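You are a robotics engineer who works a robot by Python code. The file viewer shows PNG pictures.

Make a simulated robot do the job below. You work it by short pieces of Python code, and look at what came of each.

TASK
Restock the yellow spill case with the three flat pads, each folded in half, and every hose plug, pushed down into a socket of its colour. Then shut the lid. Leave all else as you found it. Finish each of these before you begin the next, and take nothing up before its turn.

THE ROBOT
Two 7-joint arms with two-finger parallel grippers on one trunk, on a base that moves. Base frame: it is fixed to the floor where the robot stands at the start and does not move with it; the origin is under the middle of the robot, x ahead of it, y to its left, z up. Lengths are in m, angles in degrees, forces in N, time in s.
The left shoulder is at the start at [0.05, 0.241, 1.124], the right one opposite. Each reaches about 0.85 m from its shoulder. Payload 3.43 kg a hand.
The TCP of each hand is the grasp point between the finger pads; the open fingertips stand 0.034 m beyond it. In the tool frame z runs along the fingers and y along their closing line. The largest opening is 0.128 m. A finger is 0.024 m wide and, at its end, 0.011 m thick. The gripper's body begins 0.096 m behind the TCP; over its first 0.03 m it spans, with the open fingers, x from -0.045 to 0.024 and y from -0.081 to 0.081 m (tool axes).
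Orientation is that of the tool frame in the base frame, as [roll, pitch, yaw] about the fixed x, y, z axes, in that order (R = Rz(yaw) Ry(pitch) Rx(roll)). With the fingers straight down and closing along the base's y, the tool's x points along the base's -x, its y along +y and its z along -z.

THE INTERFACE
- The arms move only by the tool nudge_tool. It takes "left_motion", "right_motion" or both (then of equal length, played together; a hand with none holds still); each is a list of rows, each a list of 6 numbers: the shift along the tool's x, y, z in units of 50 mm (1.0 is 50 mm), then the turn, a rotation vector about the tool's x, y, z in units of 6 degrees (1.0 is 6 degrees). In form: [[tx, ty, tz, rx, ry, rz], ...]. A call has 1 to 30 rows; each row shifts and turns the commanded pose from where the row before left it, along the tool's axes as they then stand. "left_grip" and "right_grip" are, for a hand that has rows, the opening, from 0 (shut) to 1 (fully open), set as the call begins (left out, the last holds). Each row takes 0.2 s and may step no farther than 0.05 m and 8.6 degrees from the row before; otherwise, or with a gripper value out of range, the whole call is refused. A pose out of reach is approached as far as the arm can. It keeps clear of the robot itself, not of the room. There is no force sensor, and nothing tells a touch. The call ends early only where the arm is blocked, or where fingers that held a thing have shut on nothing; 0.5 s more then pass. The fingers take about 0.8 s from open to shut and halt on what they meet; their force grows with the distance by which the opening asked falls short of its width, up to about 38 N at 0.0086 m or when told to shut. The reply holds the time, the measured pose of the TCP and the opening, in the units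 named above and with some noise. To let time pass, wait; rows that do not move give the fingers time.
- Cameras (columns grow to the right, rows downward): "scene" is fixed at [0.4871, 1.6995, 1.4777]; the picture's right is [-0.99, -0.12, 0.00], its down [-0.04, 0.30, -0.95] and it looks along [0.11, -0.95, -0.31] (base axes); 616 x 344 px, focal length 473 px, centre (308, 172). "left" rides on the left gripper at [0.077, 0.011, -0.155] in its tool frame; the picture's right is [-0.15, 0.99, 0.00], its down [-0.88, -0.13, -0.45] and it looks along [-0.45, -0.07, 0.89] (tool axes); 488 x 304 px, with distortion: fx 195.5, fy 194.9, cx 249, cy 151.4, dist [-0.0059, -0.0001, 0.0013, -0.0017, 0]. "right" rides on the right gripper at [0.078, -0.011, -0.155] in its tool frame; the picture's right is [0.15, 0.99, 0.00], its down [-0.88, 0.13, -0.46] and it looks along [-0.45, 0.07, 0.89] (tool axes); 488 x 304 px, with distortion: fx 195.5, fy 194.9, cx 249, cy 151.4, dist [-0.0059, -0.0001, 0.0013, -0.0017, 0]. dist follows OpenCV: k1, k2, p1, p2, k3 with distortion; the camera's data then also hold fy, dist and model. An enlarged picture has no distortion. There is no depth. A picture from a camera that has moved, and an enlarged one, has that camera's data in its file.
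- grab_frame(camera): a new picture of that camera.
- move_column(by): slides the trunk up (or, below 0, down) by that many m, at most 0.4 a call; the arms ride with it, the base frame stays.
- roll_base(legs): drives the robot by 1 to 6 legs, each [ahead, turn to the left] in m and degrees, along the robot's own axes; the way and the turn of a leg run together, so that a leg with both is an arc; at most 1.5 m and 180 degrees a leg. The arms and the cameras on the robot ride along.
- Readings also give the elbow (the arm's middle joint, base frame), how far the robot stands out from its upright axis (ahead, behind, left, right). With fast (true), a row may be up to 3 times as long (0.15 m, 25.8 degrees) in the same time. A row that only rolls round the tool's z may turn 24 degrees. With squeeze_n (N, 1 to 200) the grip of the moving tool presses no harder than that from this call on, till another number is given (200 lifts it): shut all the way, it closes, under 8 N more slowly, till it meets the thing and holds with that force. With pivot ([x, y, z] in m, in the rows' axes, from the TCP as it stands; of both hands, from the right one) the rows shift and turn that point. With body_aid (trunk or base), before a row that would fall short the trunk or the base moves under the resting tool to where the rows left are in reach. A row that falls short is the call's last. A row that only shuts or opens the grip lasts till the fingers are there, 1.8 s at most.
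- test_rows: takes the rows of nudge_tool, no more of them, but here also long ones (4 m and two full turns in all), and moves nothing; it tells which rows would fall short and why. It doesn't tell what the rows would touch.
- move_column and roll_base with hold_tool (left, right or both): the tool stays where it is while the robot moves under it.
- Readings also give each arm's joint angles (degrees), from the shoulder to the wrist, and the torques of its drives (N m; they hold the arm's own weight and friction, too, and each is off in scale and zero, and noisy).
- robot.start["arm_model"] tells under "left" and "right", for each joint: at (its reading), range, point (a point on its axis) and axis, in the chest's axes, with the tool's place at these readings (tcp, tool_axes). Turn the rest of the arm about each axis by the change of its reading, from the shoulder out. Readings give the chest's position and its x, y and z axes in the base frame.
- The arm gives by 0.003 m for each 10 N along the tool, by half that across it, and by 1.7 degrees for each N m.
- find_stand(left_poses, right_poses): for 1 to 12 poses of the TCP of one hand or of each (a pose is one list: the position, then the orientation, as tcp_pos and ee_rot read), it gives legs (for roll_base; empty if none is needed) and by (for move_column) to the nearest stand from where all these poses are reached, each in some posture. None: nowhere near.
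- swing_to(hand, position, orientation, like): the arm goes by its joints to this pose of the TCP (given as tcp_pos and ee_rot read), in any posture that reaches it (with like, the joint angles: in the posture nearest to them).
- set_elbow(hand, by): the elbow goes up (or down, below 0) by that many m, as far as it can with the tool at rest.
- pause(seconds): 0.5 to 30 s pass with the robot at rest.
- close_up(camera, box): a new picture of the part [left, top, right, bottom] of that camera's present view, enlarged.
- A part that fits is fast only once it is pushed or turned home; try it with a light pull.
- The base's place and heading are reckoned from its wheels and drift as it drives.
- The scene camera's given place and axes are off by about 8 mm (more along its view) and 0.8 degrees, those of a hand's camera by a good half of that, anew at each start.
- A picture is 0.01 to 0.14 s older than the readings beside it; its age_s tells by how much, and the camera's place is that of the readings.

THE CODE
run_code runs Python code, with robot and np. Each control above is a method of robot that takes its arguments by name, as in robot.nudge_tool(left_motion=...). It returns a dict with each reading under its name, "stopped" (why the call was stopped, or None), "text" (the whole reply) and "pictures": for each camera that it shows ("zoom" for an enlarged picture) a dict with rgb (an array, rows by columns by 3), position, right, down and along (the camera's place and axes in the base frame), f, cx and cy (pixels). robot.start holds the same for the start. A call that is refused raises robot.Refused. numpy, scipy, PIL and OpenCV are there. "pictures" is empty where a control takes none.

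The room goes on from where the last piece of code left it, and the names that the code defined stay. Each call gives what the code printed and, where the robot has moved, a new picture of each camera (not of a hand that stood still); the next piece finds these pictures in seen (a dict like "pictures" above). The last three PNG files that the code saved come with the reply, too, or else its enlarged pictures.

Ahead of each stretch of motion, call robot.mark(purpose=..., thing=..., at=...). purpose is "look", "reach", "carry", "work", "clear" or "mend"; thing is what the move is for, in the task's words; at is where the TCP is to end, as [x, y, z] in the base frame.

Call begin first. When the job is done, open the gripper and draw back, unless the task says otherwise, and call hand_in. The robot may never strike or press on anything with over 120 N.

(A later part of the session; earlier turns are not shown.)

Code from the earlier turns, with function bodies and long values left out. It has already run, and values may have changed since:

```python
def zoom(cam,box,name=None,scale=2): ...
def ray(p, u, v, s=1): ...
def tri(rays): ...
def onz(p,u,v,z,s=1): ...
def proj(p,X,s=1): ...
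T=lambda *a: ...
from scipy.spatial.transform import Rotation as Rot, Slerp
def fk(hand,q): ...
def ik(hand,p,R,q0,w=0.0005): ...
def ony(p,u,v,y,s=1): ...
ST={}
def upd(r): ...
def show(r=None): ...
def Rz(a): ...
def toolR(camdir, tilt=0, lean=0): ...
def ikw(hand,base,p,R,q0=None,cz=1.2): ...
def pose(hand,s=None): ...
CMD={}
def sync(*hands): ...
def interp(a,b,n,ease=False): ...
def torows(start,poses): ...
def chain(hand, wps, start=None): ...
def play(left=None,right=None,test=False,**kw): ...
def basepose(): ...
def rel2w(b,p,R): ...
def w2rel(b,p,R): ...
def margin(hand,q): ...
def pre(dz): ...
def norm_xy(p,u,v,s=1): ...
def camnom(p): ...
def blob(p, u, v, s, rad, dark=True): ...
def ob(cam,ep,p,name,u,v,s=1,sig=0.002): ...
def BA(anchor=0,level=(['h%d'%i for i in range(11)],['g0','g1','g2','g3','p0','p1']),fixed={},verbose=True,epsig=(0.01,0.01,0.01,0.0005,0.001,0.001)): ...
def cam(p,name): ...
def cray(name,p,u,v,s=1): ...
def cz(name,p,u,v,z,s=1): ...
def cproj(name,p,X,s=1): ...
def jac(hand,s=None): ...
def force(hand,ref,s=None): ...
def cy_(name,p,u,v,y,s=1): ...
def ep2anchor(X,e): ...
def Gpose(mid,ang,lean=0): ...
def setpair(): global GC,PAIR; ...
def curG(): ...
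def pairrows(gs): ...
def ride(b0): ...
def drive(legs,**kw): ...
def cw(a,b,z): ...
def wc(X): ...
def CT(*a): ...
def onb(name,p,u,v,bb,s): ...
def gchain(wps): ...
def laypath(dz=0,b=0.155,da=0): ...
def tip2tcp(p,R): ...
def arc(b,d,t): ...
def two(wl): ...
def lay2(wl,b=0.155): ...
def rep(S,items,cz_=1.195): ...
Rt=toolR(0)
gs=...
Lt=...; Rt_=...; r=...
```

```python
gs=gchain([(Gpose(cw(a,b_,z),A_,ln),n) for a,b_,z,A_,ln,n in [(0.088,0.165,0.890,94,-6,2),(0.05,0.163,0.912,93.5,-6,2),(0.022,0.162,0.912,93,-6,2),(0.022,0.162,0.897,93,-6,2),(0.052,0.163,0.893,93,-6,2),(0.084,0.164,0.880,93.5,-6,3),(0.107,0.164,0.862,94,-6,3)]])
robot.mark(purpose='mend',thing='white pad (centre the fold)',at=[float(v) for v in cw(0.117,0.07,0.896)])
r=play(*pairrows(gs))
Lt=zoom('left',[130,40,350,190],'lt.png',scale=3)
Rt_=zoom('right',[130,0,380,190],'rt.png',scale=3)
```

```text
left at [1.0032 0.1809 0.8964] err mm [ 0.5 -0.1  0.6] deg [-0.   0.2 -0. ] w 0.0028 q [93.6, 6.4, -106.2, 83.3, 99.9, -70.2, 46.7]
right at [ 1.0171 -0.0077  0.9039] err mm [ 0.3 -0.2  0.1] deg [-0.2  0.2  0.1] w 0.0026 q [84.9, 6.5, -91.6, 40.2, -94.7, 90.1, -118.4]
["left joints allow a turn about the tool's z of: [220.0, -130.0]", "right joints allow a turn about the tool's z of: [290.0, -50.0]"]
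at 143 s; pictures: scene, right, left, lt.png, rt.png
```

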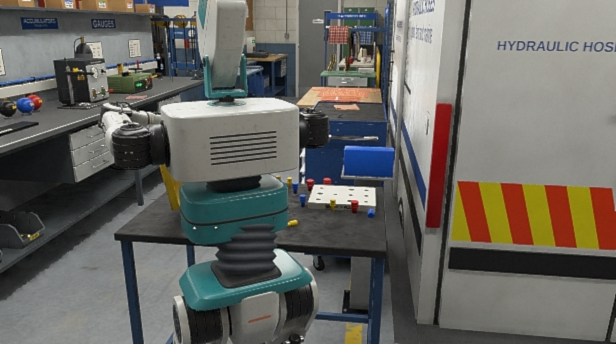

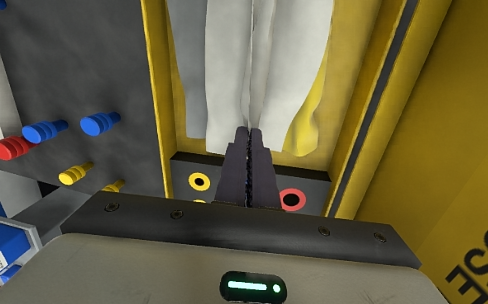

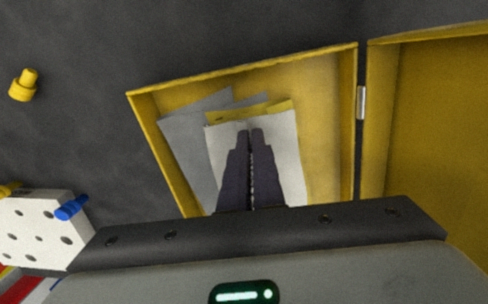

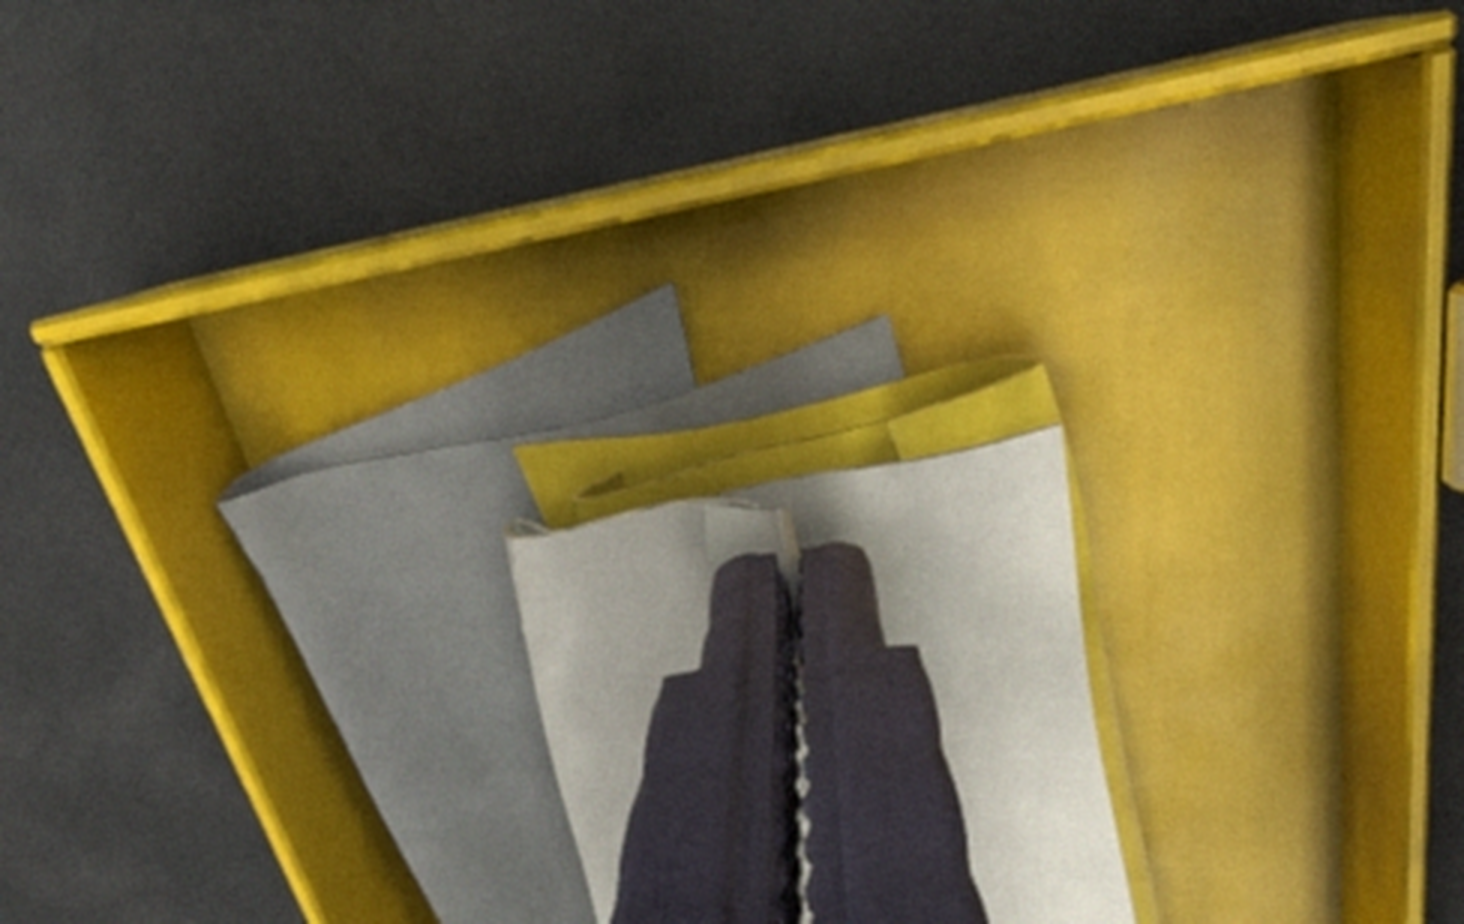

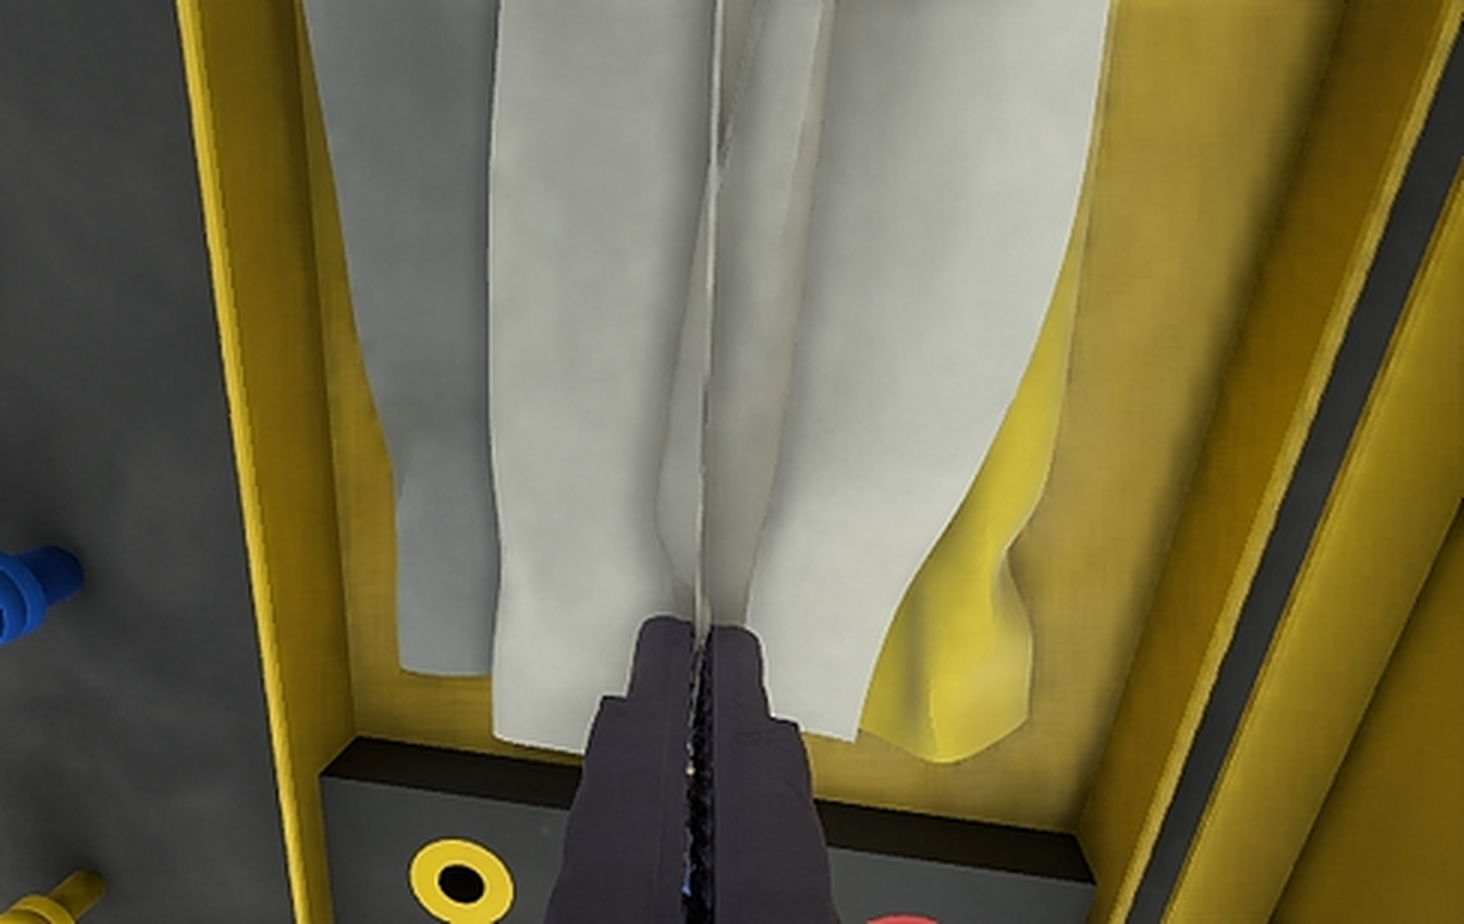

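```python
robot.mark(purpose='clear',thing='white pad',at=[float(v) for v in cw(0.14,0.07,0.97)])
gs=gchain([(Gpose(cw(a,b_,z),A_,ln),n) for a,b_,z,A_,ln,n in [(0.109,0.164,0.863,94,-6,2),(0.150,0.164,0.868,94,3,4),(0.150,0.16,0.895,95,5,2),(0.125,0.15,0.945,97,3,3)]])
r=play(*pairrows(gs),left_grip=0.26,right_grip=0.26)
Lt=zoom('left',[130,20,370,190],'lt.png',scale=3)
Rt_=zoom('right',[130,0,380,190],'rt.png',scale=3)
```

```text
left at [1.0079 0.1966 0.9793] err mm [-0.5  0.2  0.3] deg [ 0.1  0.1 -0.2] w 0.0337 q [104.4, 4.7, -103.1, 87.5, 103.5, -81.5, 55.1]
right at [1.0305 0.009  0.9874] err mm [-0.5  0.2  0.5] deg [-0.1 -0.   0.1] w 0.0336 q [91.1, 14.6, -85.9, 55.3, -90.4, 91.5, -114.7]
["left joints allow a turn about the tool's z of: [220.0, -120.0]", "right joints allow a turn about the tool's z of: [280.0, -50.0]"]
at 146 s; pictures: scene, right, left, lt.png, rt.png
```

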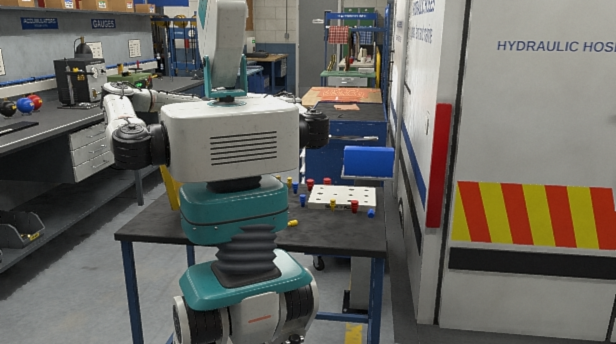

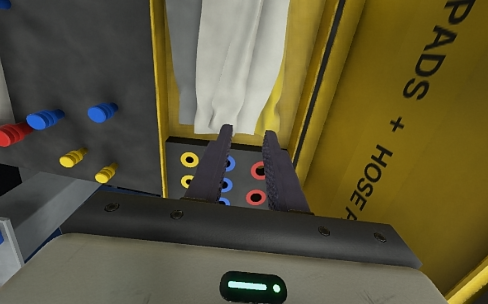

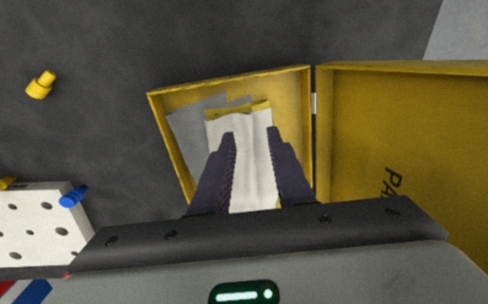

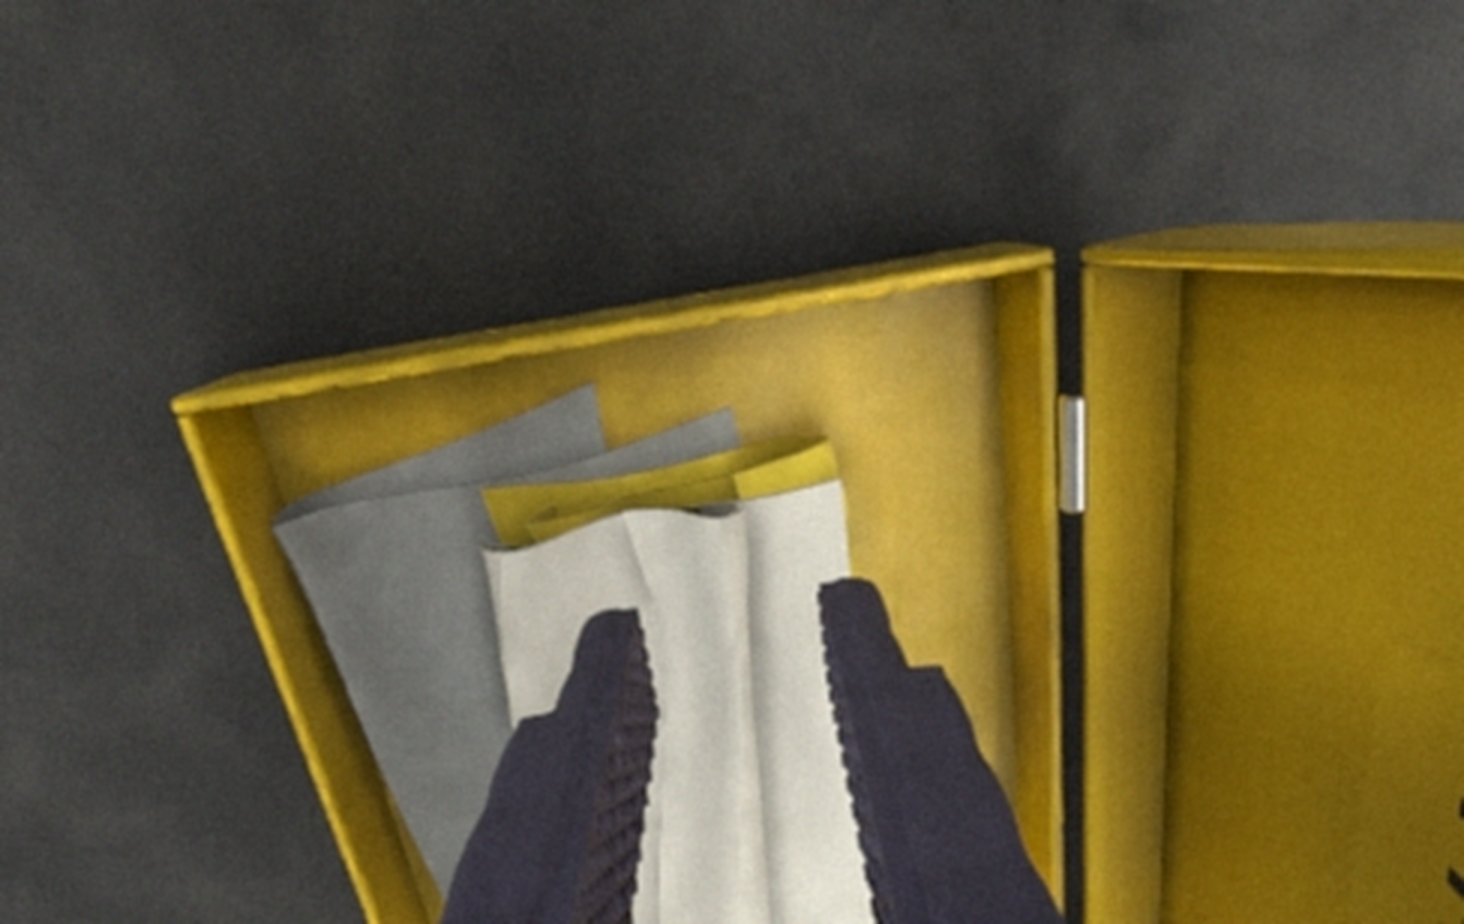

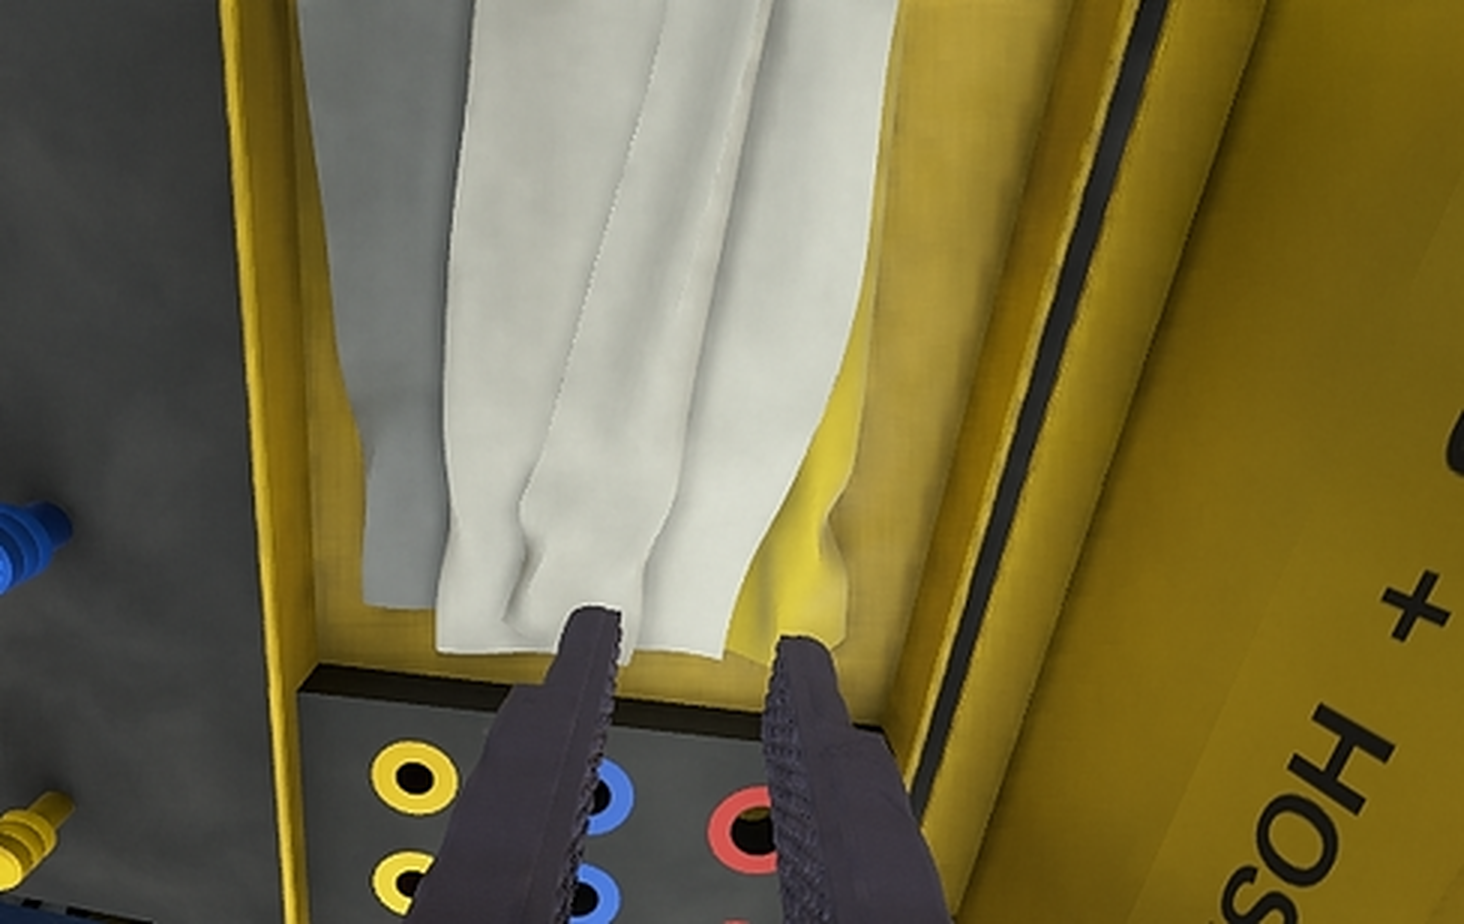

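```python
robot.mark(purpose='mend',thing='white pad (unfold the hem)',at=[float(v) for v in cw(0.16,0.075,0.88)])
PAIR={'left':(tip2tcp([0.088,0,0],Rt),Rt),'right':(tip2tcp([-0.088,0,0],Rt),Rt)}
g=Gpose(cw(0.062,0.165,0.872),92,6); tl,tr=[l[0] for l in pairrows([g])]
Lp=chain('left',[(*tl,6,1)]); Rp=chain('right',[(*tr,6,1)])
r=play(Lp,Rp,test=True)
if 'every row' in r['text']:
    r=play(Lp,Rp,left_grip=0.02,right_grip=0.02)
    Lu=zoom('left',[190,50,390,180],'lu.png',scale=3)
    Ru=zoom('right',[180,0,430,190],'ru.png',scale=3)
```

```text
every row is in reach
left at [0.9545 0.1677 0.9059] err mm [-0.2  0.6  0.1] deg [-0.1 -0.   0.2] w 0.0034 q [97.2, -9.6, -108.7, 75.0, 98.6, -77.6, 53.0]
right at [ 0.9611 -0.0089  0.9059] err mm [ 0.2 -0.1  0.1] deg [-0.3 -0.  -0.1] w 0.0032 q [82.6, 30.0, -87.3, 70.9, -94.0, 81.2, -109.5]
["left joints allow a turn about the tool's z of: [220.0, -120.0]", "right joints allow a turn about the tool's z of: [280.0, -60.0]"]
at 148 s; pictures: scene, right, left, lu.png, ru.png
```

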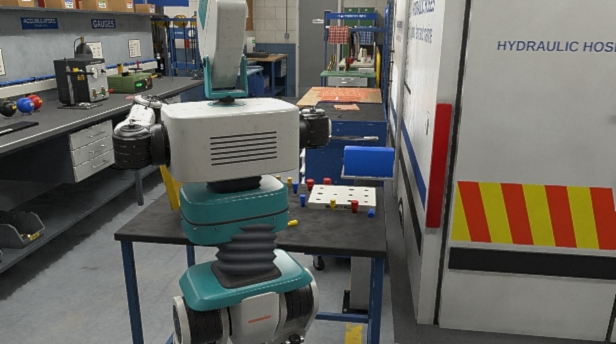

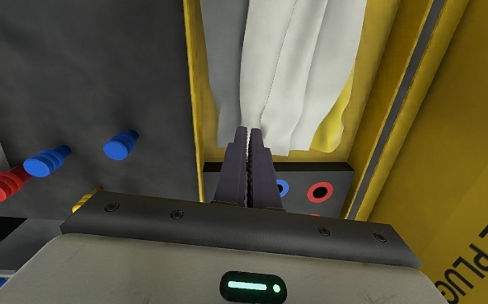

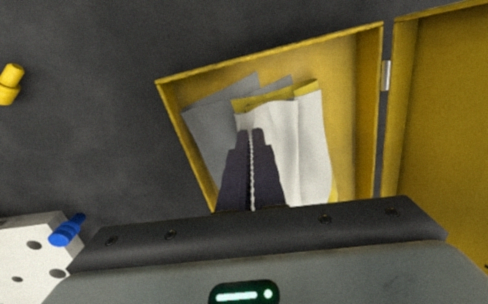

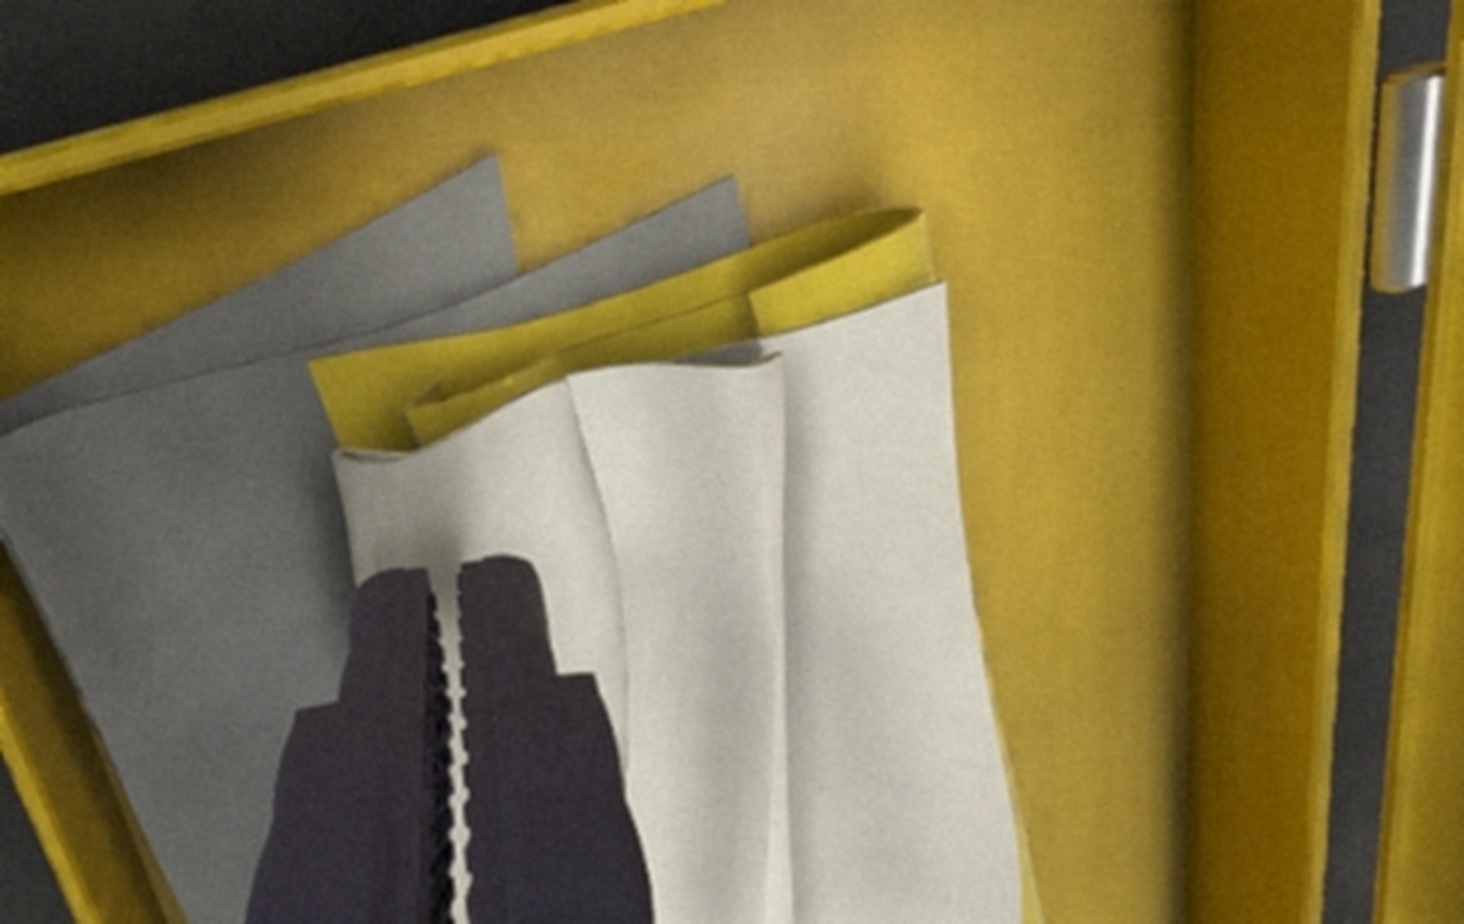

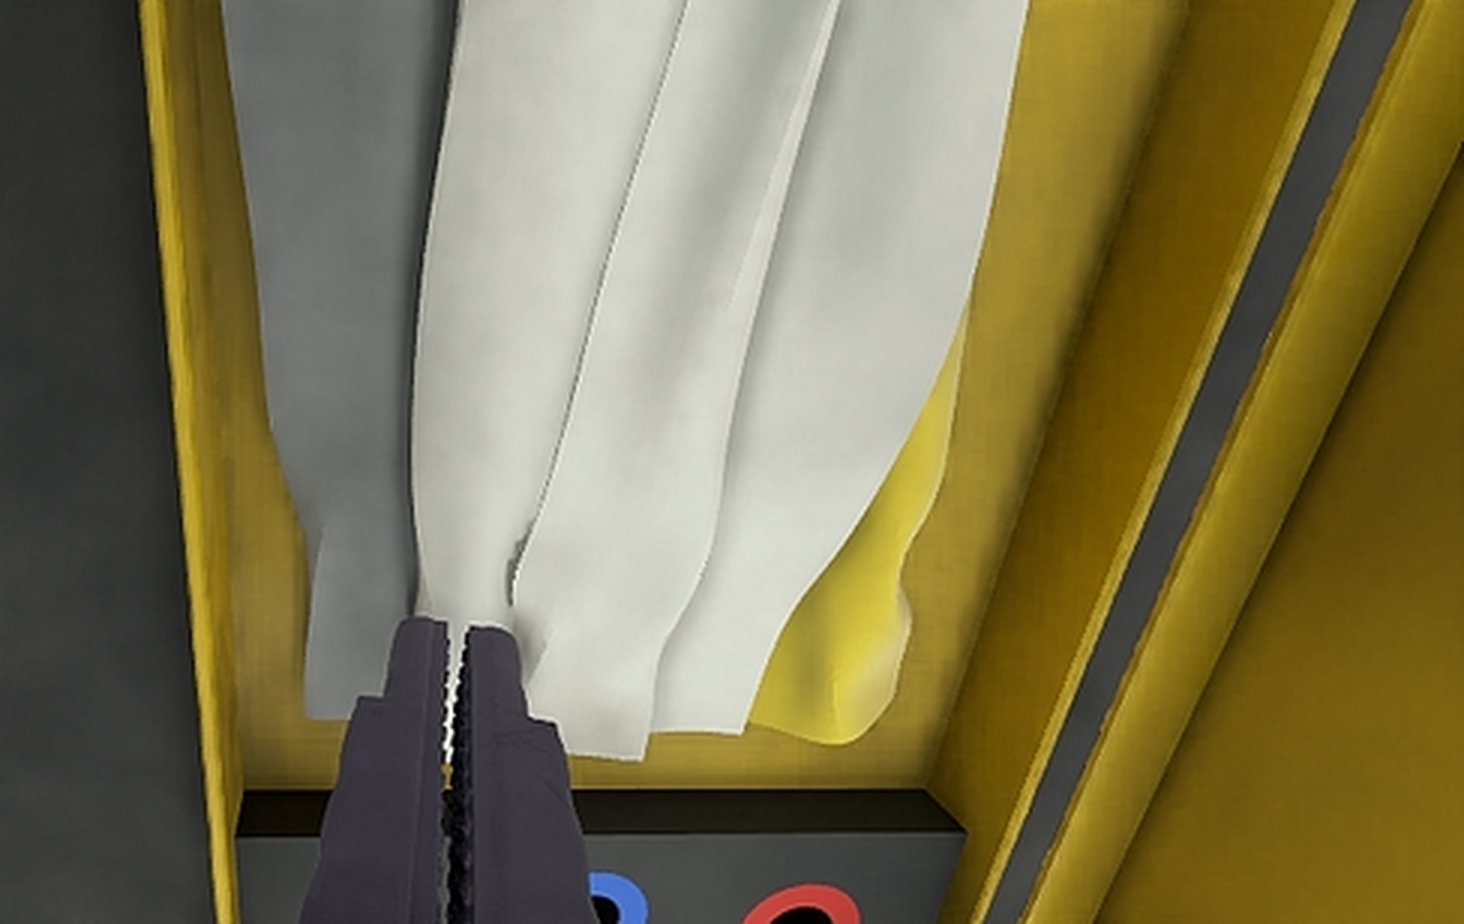

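```python
def W(*a):
    X,e=CT(*a); return wc(X).round(4),e
print('hem corner',W(('left',Lt,623,512,3),('left',Lu,567,377,3)))
print('hem fold',W(('left',Lt,744,508,3),('left',Lu,779,356,3)))
print('bottom corner',W(('left',Lt,840,479,3),('left',Lu,944,282,3)))
print('main fold',W(('left',Lt,483,549,3),('left',Lu,333,452,3)))
print('yellow corner',W(('left',Lt,482,489,3),('left',Lu,307,362,3)),'grey',W(('left',Lt,731,406,3),('left',Lu,733,174,3)),W(('left',Lt,594,383,3),('left',Lu,496,153,3)),'yellow loop',W(('left',Lt,828,437,3),('left',Lu,921,210,3)))
print('far bottom corner',W(('right',Rt_,721,659,3),('right',Ru,743,735,3)),'hem kink',W(('right',Rt_,521,503,3),('right',Ru,514,590,3)),'hem fold far',W(('right',Rt_,629,664,3),('right',Ru,643,759,3)))
def curve_tri(name,p1,pts1,p2,pts2,s=3):
    out=[]
    P2=np.array(pts2,float)
    for u_,v_ in pts1:
        best=None
        for z in np.arange(0.82,0.875,0.0005):
            X=cz(name,p1,u_,v_,z,s); q=cproj(name,p2,X,s)
            o=np.argsort(P2[:,1]); d=abs(q[0]-np.interp(q[1],P2[o,1],P2[o,0]))
            if best is None or d<best[0]: best=(d,X)
        out.append(wc(best[1]).round(4))
    return out
print('hem edge',curve_tri('right',Rt_,[(632,140),(590,290),(555,410)],Ru,[(685,0),(630,190),(590,330),(555,460),(520,565)]))
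print('hem fold',curve_tri('right',Rt_,[(738,150),(708,310),(690,420),(660,535)],Ru,[(838,0),(785,170),(745,340),(727,460),(705,575),(665,645)]))
print('main fold',curve_tri('right',Rt_,[(458,180),(446,350),(446,450)],Ru,[(460,0),(435,190),(414,380),(412,480),(420,570)]))
```

```text
hem corner (array([0.1005, 0.0516, 0.8392]), [0.0001, 0.0001])
hem fold (array([0.1349, 0.0565, 0.8411]), [0.0005, 0.0005])
bottom corner (array([0.1631, 0.0525, 0.8411]), [0.0, 0.0])
main fold (array([0.0607, 0.0518, 0.8485]), [0.0008, 0.0008])
yellow corner (array([0.0597, 0.041 , 0.8252]), [0.0001, 0.0001]) grey (array([0.1362, 0.03  , 0.8248]), [0.0001, 0.0001]) (array([0.0986, 0.0171, 0.8242]), [0.0001, 0.0001]) yellow loop (array([0.1614, 0.0409, 0.8384]), [0.0001, 0.0001])
far bottom corner (array([0.1454, 0.2904, 0.8322]), [0.0002, 0.0002]) hem kink (array([0.0724, 0.2406, 0.8472]), [0.0017, 0.0017]) hem fold far (array([0.1122, 0.2911, 0.8445]), [0.0003, 0.0003])
hem edge [array([0.0971, 0.1363, 0.833 ]), array([0.0887, 0.1759, 0.835 ]), array([0.081 , 0.2107, 0.8395])]
hem fold [array([0.1267, 0.1351, 0.84  ]), array([0.1244, 0.1766, 0.8355]), array([0.123 , 0.2083, 0.8395]), array([0.1176, 0.244 , 0.846 ])]
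main fold [array([0.0507, 0.1531, 0.8415]), array([0.047 , 0.1982, 0.836 ]), array([0.048 , 0.2272, 0.839 ])]
at 148 s; pictures: none, as the robot has not moved
```

```python
for h in ('left','right'):
    p,R=pose(h); print(h,wc(p+R[:,2]*0.034).round(4),ST[h+'_joint angles'],ST[h+'_width'], R.round(2).tolist())
zl=zoom('left',[60,20,440,257],'zl.png',2)
zr=zoom('right',[60,20,440,257],'zr.png',2)
zs=zoom('scene',[0,0,616,344],'zs.png',2)
print(zl['rgb'].shape)
```

```text
left [0.071  0.0769 0.8721] [97.2, -9.6, -108.7, 75.0, 98.6, -77.6, 53.0] 0.0034 [[-0.04, 0.99, 0.1], [1.0, 0.04, 0.0], [-0.0, 0.1, -0.99]]
right [0.053  0.2528 0.8721] [82.6, 30.0, -87.3, 70.9, -94.0, 81.2, -109.5] 0.0032 [[-0.03, 0.99, 0.1], [1.0, 0.03, -0.0], [-0.01, 0.1, -0.99]]
(308, 488, 3)
at 148 s; pictures: zl.png, zr.png, zs.png
```

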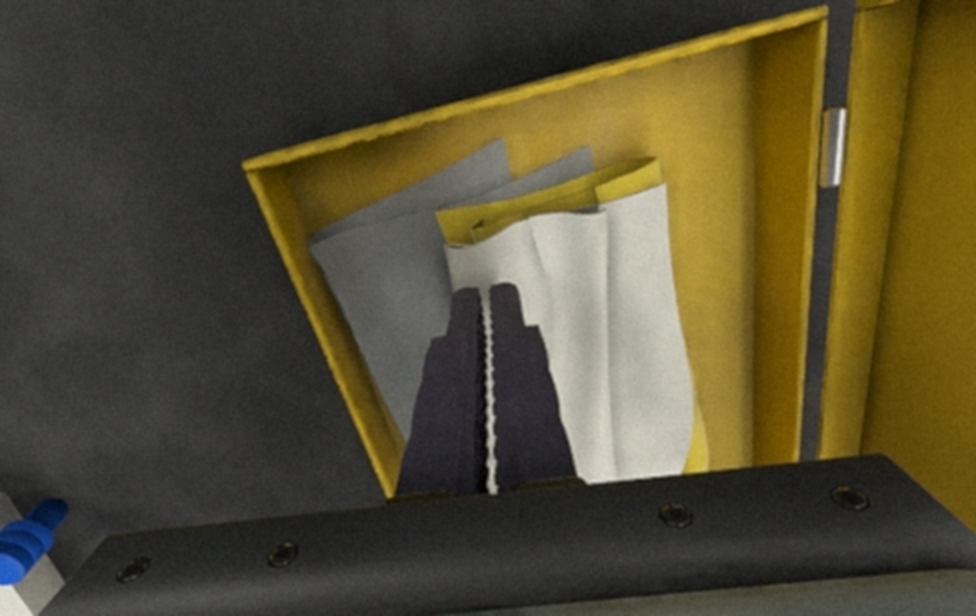

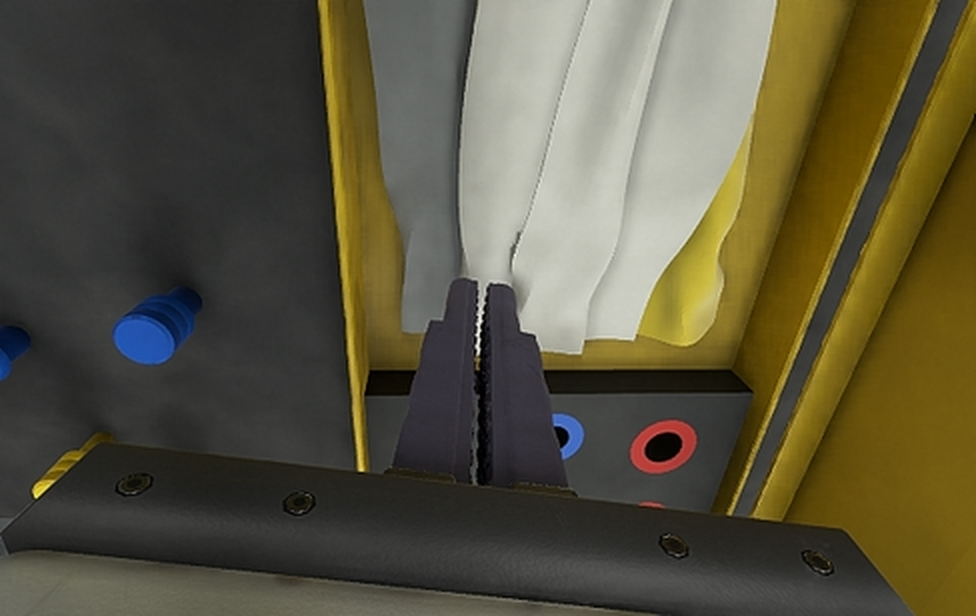

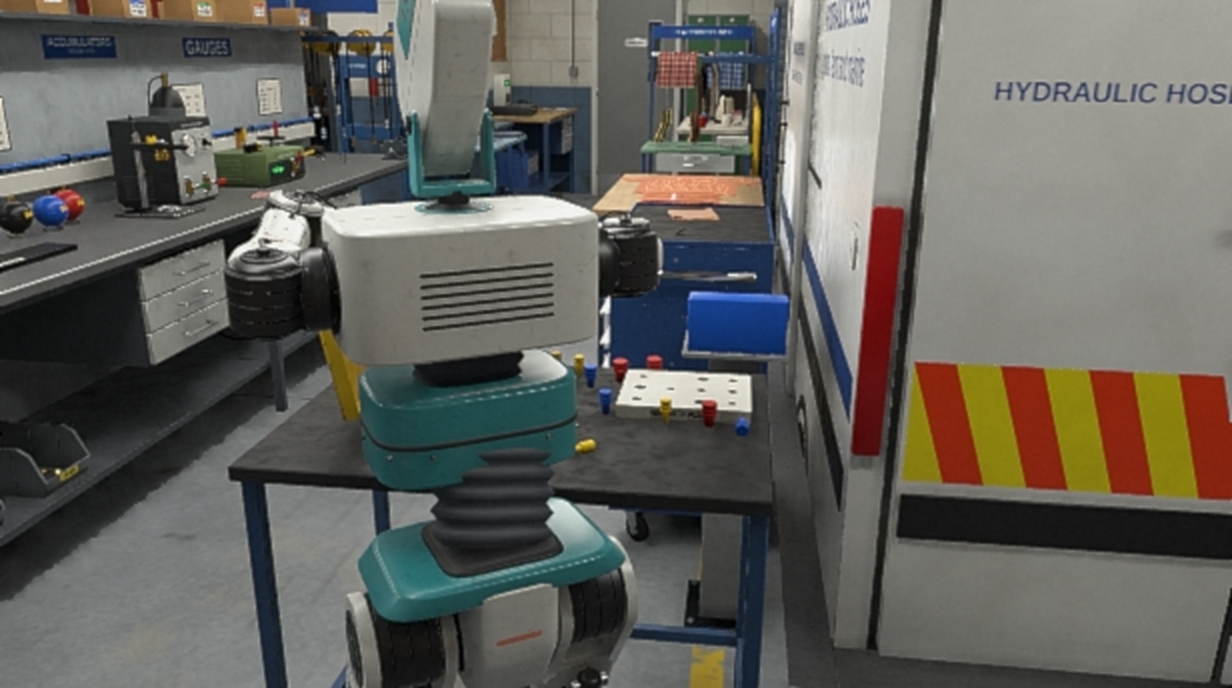

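```python
def tipwp(hand,a,b,z,lean,ang=92):
    G=Gpose([0,0,0],ang,lean); R=G[1]@PAIR[hand][1]
    return tip2tcp(cw(a,b,z),R),R
print([ (h,np.degrees(Rot.from_matrix(tipwp(h,0,0,0,6)[1]@CMD[h][1].T).as_rotvec()).round(1)) for h in CMD])
L=chain('left',[tipwp('left',0.078,0.080,0.846,3)+(2,),tipwp('left',0.081,0.080,0.8355,3)+(2,),tipwp('left',0.106,0.080,0.8360,3)+(4,)])
Rr=chain('right',[tipwp('right',0.054,0.253,0.850,3)+(2,),tipwp('right',0.057,0.253,0.840,3)+(2,),tipwp('right',0.085,0.253,0.839,3)+(4,)])
play(L,Rr,test=True)
REF=dict(ST)
robot.mark(purpose='mend',thing='white pad',at=L[-1][0].tolist())
r=play(L,Rr)
print(force('left',REF).round(1),force('right',REF).round(1))
zl=zoom('left',[130,60,370,210],'zl.png',2)
zr=zoom('right',[130,40,400,210],'zr.png',2)
```

```text
[('left', array([-0., -0.,  0.])), ('right', array([-0., -0.,  0.]))]
every row is in reach
left at [0.9921 0.17   0.8702] err mm [0.8 0.5 0.2] deg [-0.2  0.2  0.2] w 0.0028 q [93.9, -3.1, -111.4, 77.3, 96.9, -71.9, 49.2]
right at [ 0.9944 -0.0053  0.8733] err mm [-0.2 -0.5  0.3] deg [ 0.2 -0.1 -0.1] w 0.0022 q [80.7, 20.4, -89.0, 59.1, -95.1, 80.8, -111.5]
["left joints allow a turn about the tool's z of: [220.0, -120.0]", "right joints allow a turn about the tool's z of: [280.0, -60.0]"]
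[ 0.7 -0.3 -1.6] [ 1.1  0.2 -1. ]
at 150 s; pictures: scene, right, left, zl.png, zr.png
```

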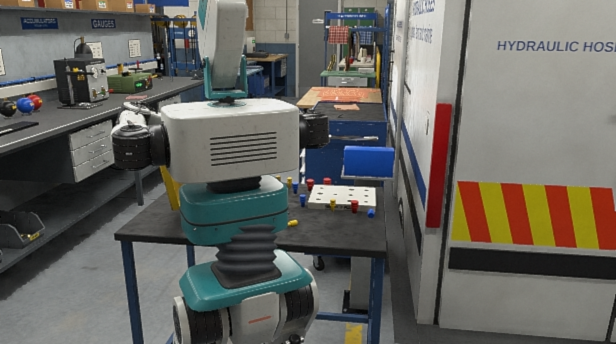

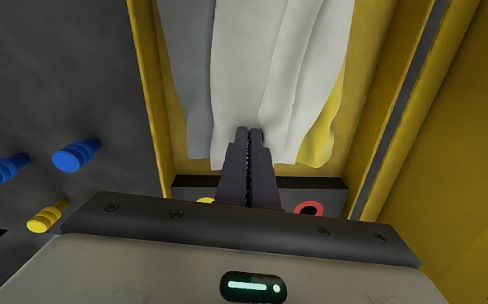

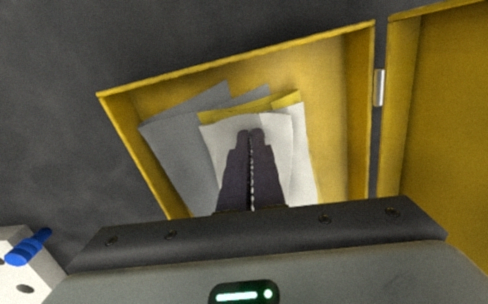

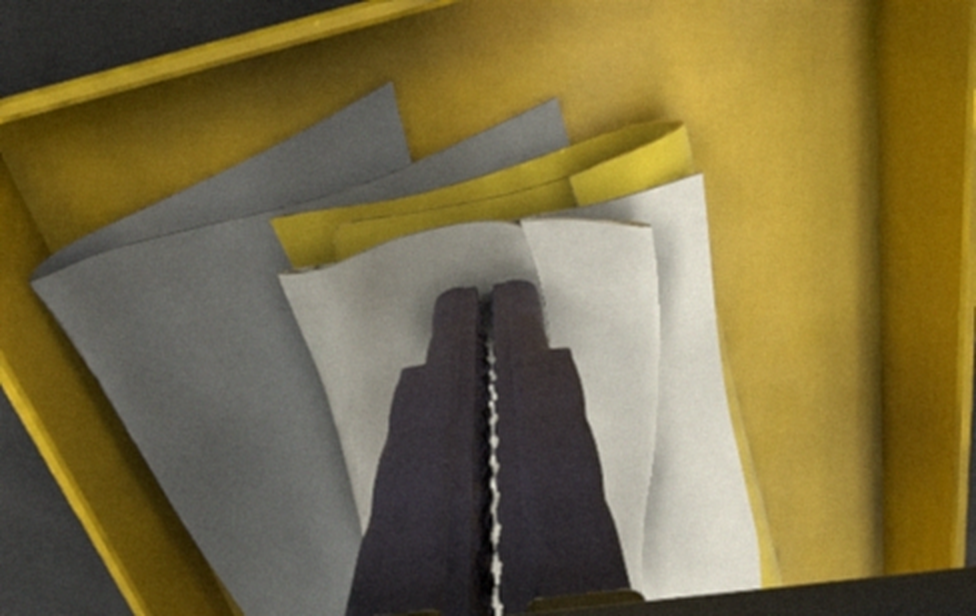

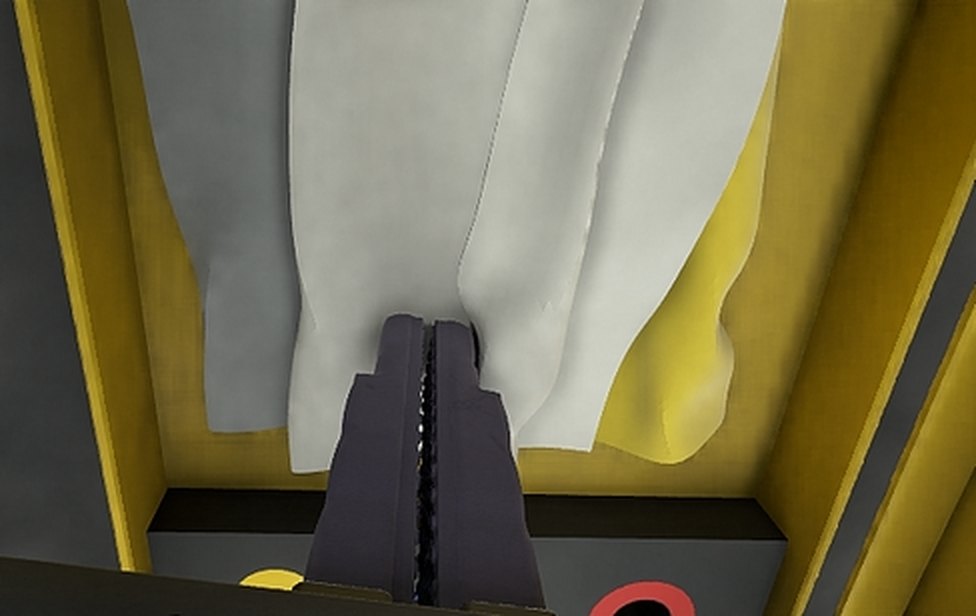

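```python
L=chain('left',[tipwp('left',0.152,0.080,0.8365,7)+(6,)])
Rr=chain('right',[tipwp('right',0.138,0.253,0.8375,7)+(6,)])
play(L,Rr,test=True)
robot.mark(purpose='mend',thing='white pad',at=L[-1][0].tolist())
r=play(L,Rr)
print(force('left',REF).round(1),force('right',REF).round(1))
zl=zoom('left',[130,60,370,210],'zl.png',2)
zr=zoom('right',[110,20,400,202],'zr.png',2)
```

```text
every row is in reach
left at [1.0348 0.1758 0.8703] err mm [0.3 0.  0.1] deg [0.1 0.2 0.1] w 0.0028 q [94.9, 0.5, -113.0, 79.3, 94.9, -73.6, 47.9]
right at [1.0446 0.0026 0.8717] err mm [-0.1  0.1  0.5] deg [-0.1 -0.1 -0.1] w 0.0022 q [80.0, 13.5, -87.7, 51.5, -95.0, 77.3, -112.4]
["left joints allow a turn about the tool's z of: [220.0, -120.0]", "right joints allow a turn about the tool's z of: [280.0, -60.0]"]
[ 0.3 -0.9 -3.2] [-1.   0.5  0.3]
at 151 s; pictures: scene, right, left, zl.png, zr.png
```

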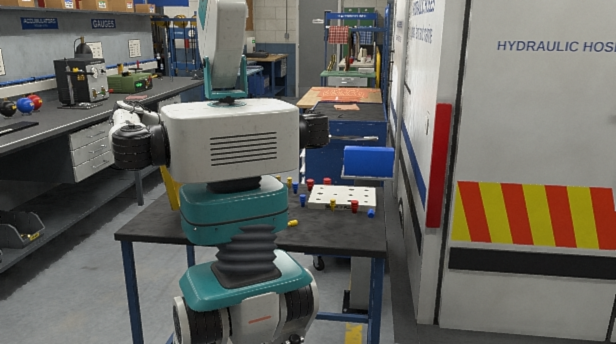

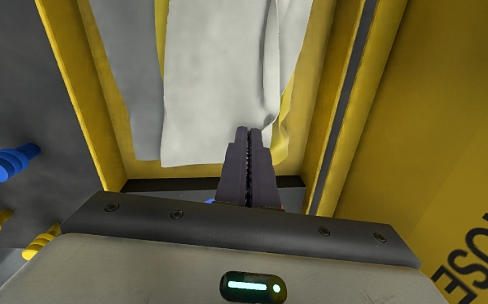

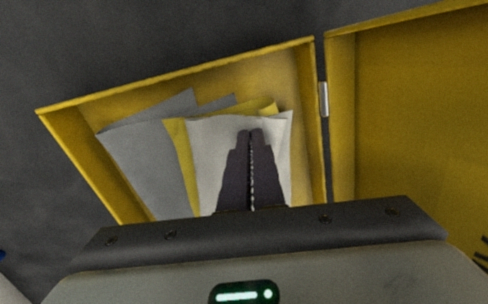

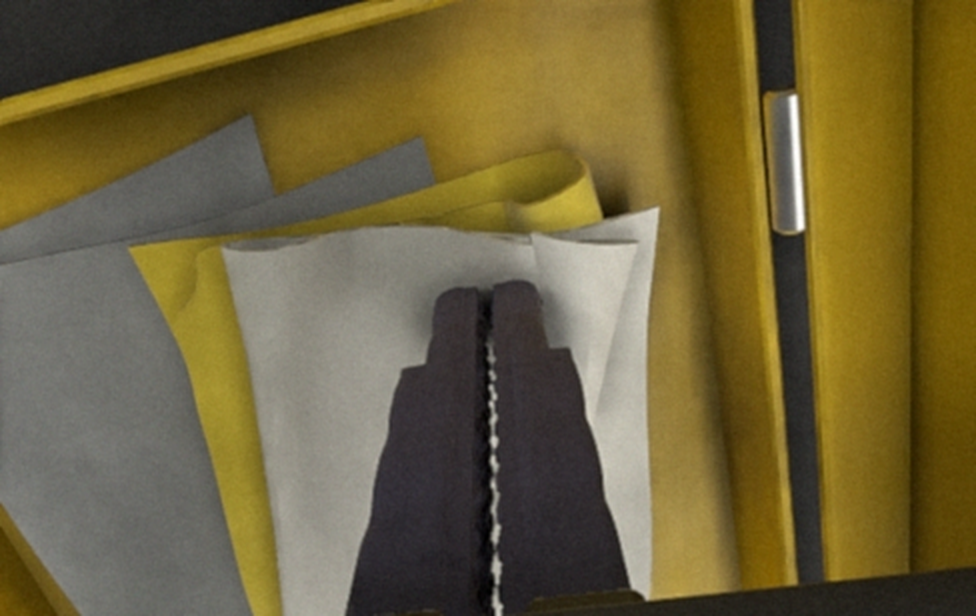

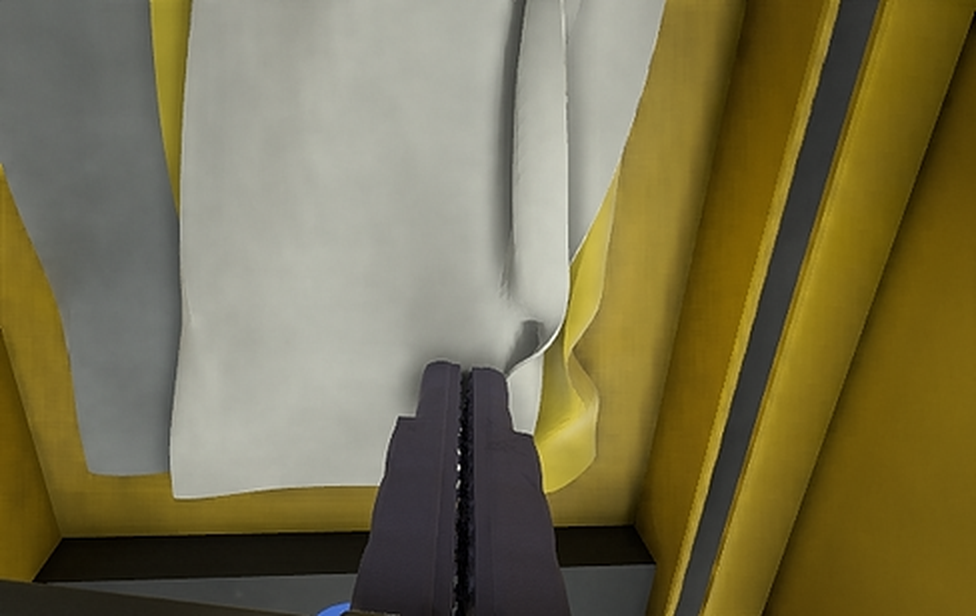

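```python
zr=zoom('right',[200,0,360,150],'zr.png',2)
zl=zoom('left',[220,90,330,215],'zl.png',2)
print(zr['rgb'].shape,zl['rgb'].shape)
```

```text
(308, 488, 3) (308, 488, 3)
at 151 s; pictures: zr.png, zl.png
```

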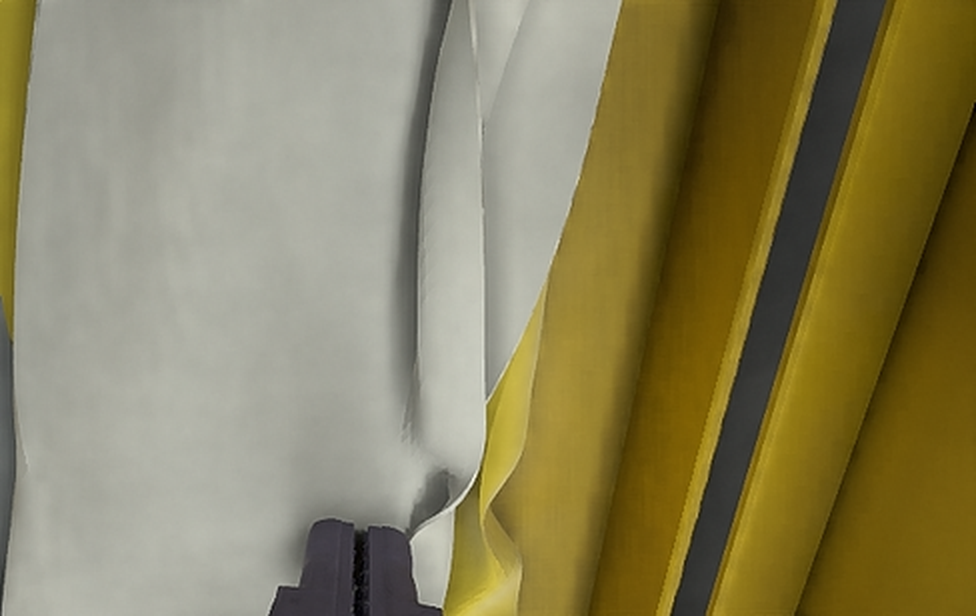

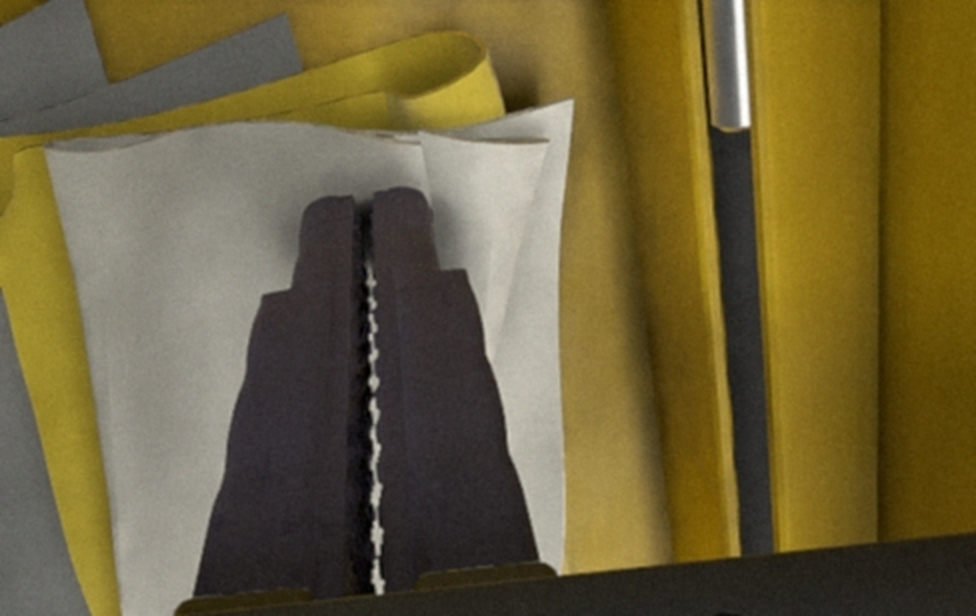

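```python
def C(name,p,u,v,z,s=2): return wc(cz(name,p,u,v,z,s)).round(3)
for n,(u,v,z) in dict(mainfold_top=(35,5,.84),mainfold_bot=(10,560,.843),ridgeL_top=(452,0,.84),ridgeL_mid=(420,300,.84),ridgeL_end=(410,440,.838),edge_top=(470,0,.855),edge_mid=(485,250,.85),edge_end=(480,470,.848),edge_f=(412,535,.838),fold_top=(530,0,.838),fold_b=(485,120,.838),bot_top=(620,0,.836),bot_mid=(545,280,.834),bot_end=(450,600,.833)).items():
    print('R',n,C('right',zr,u,v,z))
for n,(u,v,z) in dict(mainfold=(47,146,.842),mainfold2=(115,600,.842),hemcorner=(420,132,.84),hemfold=(549,141,.84),hemfold2=(490,365,.838),botcorner=(573,100,.84),bot2=(565,560,.836),yel=(470,35,.835)).items():
    print('L',n,C('left',zl,u,v,z))
```

```text
R mainfold_top [0.075 0.139 0.84 ]
R mainfold_bot [0.054 0.249 0.843]
R ridgeL_top [0.153 0.133 0.84 ]
R ridgeL_mid [0.151 0.187 0.84 ]
R ridgeL_end [0.152 0.22  0.838]
R edge_top [0.153 0.136 0.855]
R edge_mid [0.162 0.176 0.85 ]
R edge_end [0.168 0.224 0.848]
R edge_f [0.154 0.245 0.838]
R fold_top [0.169 0.131 0.838]
R fold_b [0.163 0.152 0.838]
R bot_top [0.188 0.13  0.836]
R bot_mid [0.182 0.182 0.834]
R bot_end [0.168 0.267 0.833]
L mainfold [0.097 0.04  0.842]
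L mainfold2 [0.07  0.151 0.842]
L hemcorner [0.168 0.058 0.84 ]
L hemfold [0.194 0.067 0.84 ]
L hemfold2 [0.172 0.117 0.838]
L botcorner [0.2  0.06 0.84]
L bot2 [0.181 0.183 0.836]
L yel [0.183 0.043 0.835]
at 151 s; pictures: none, as the robot has not moved
```

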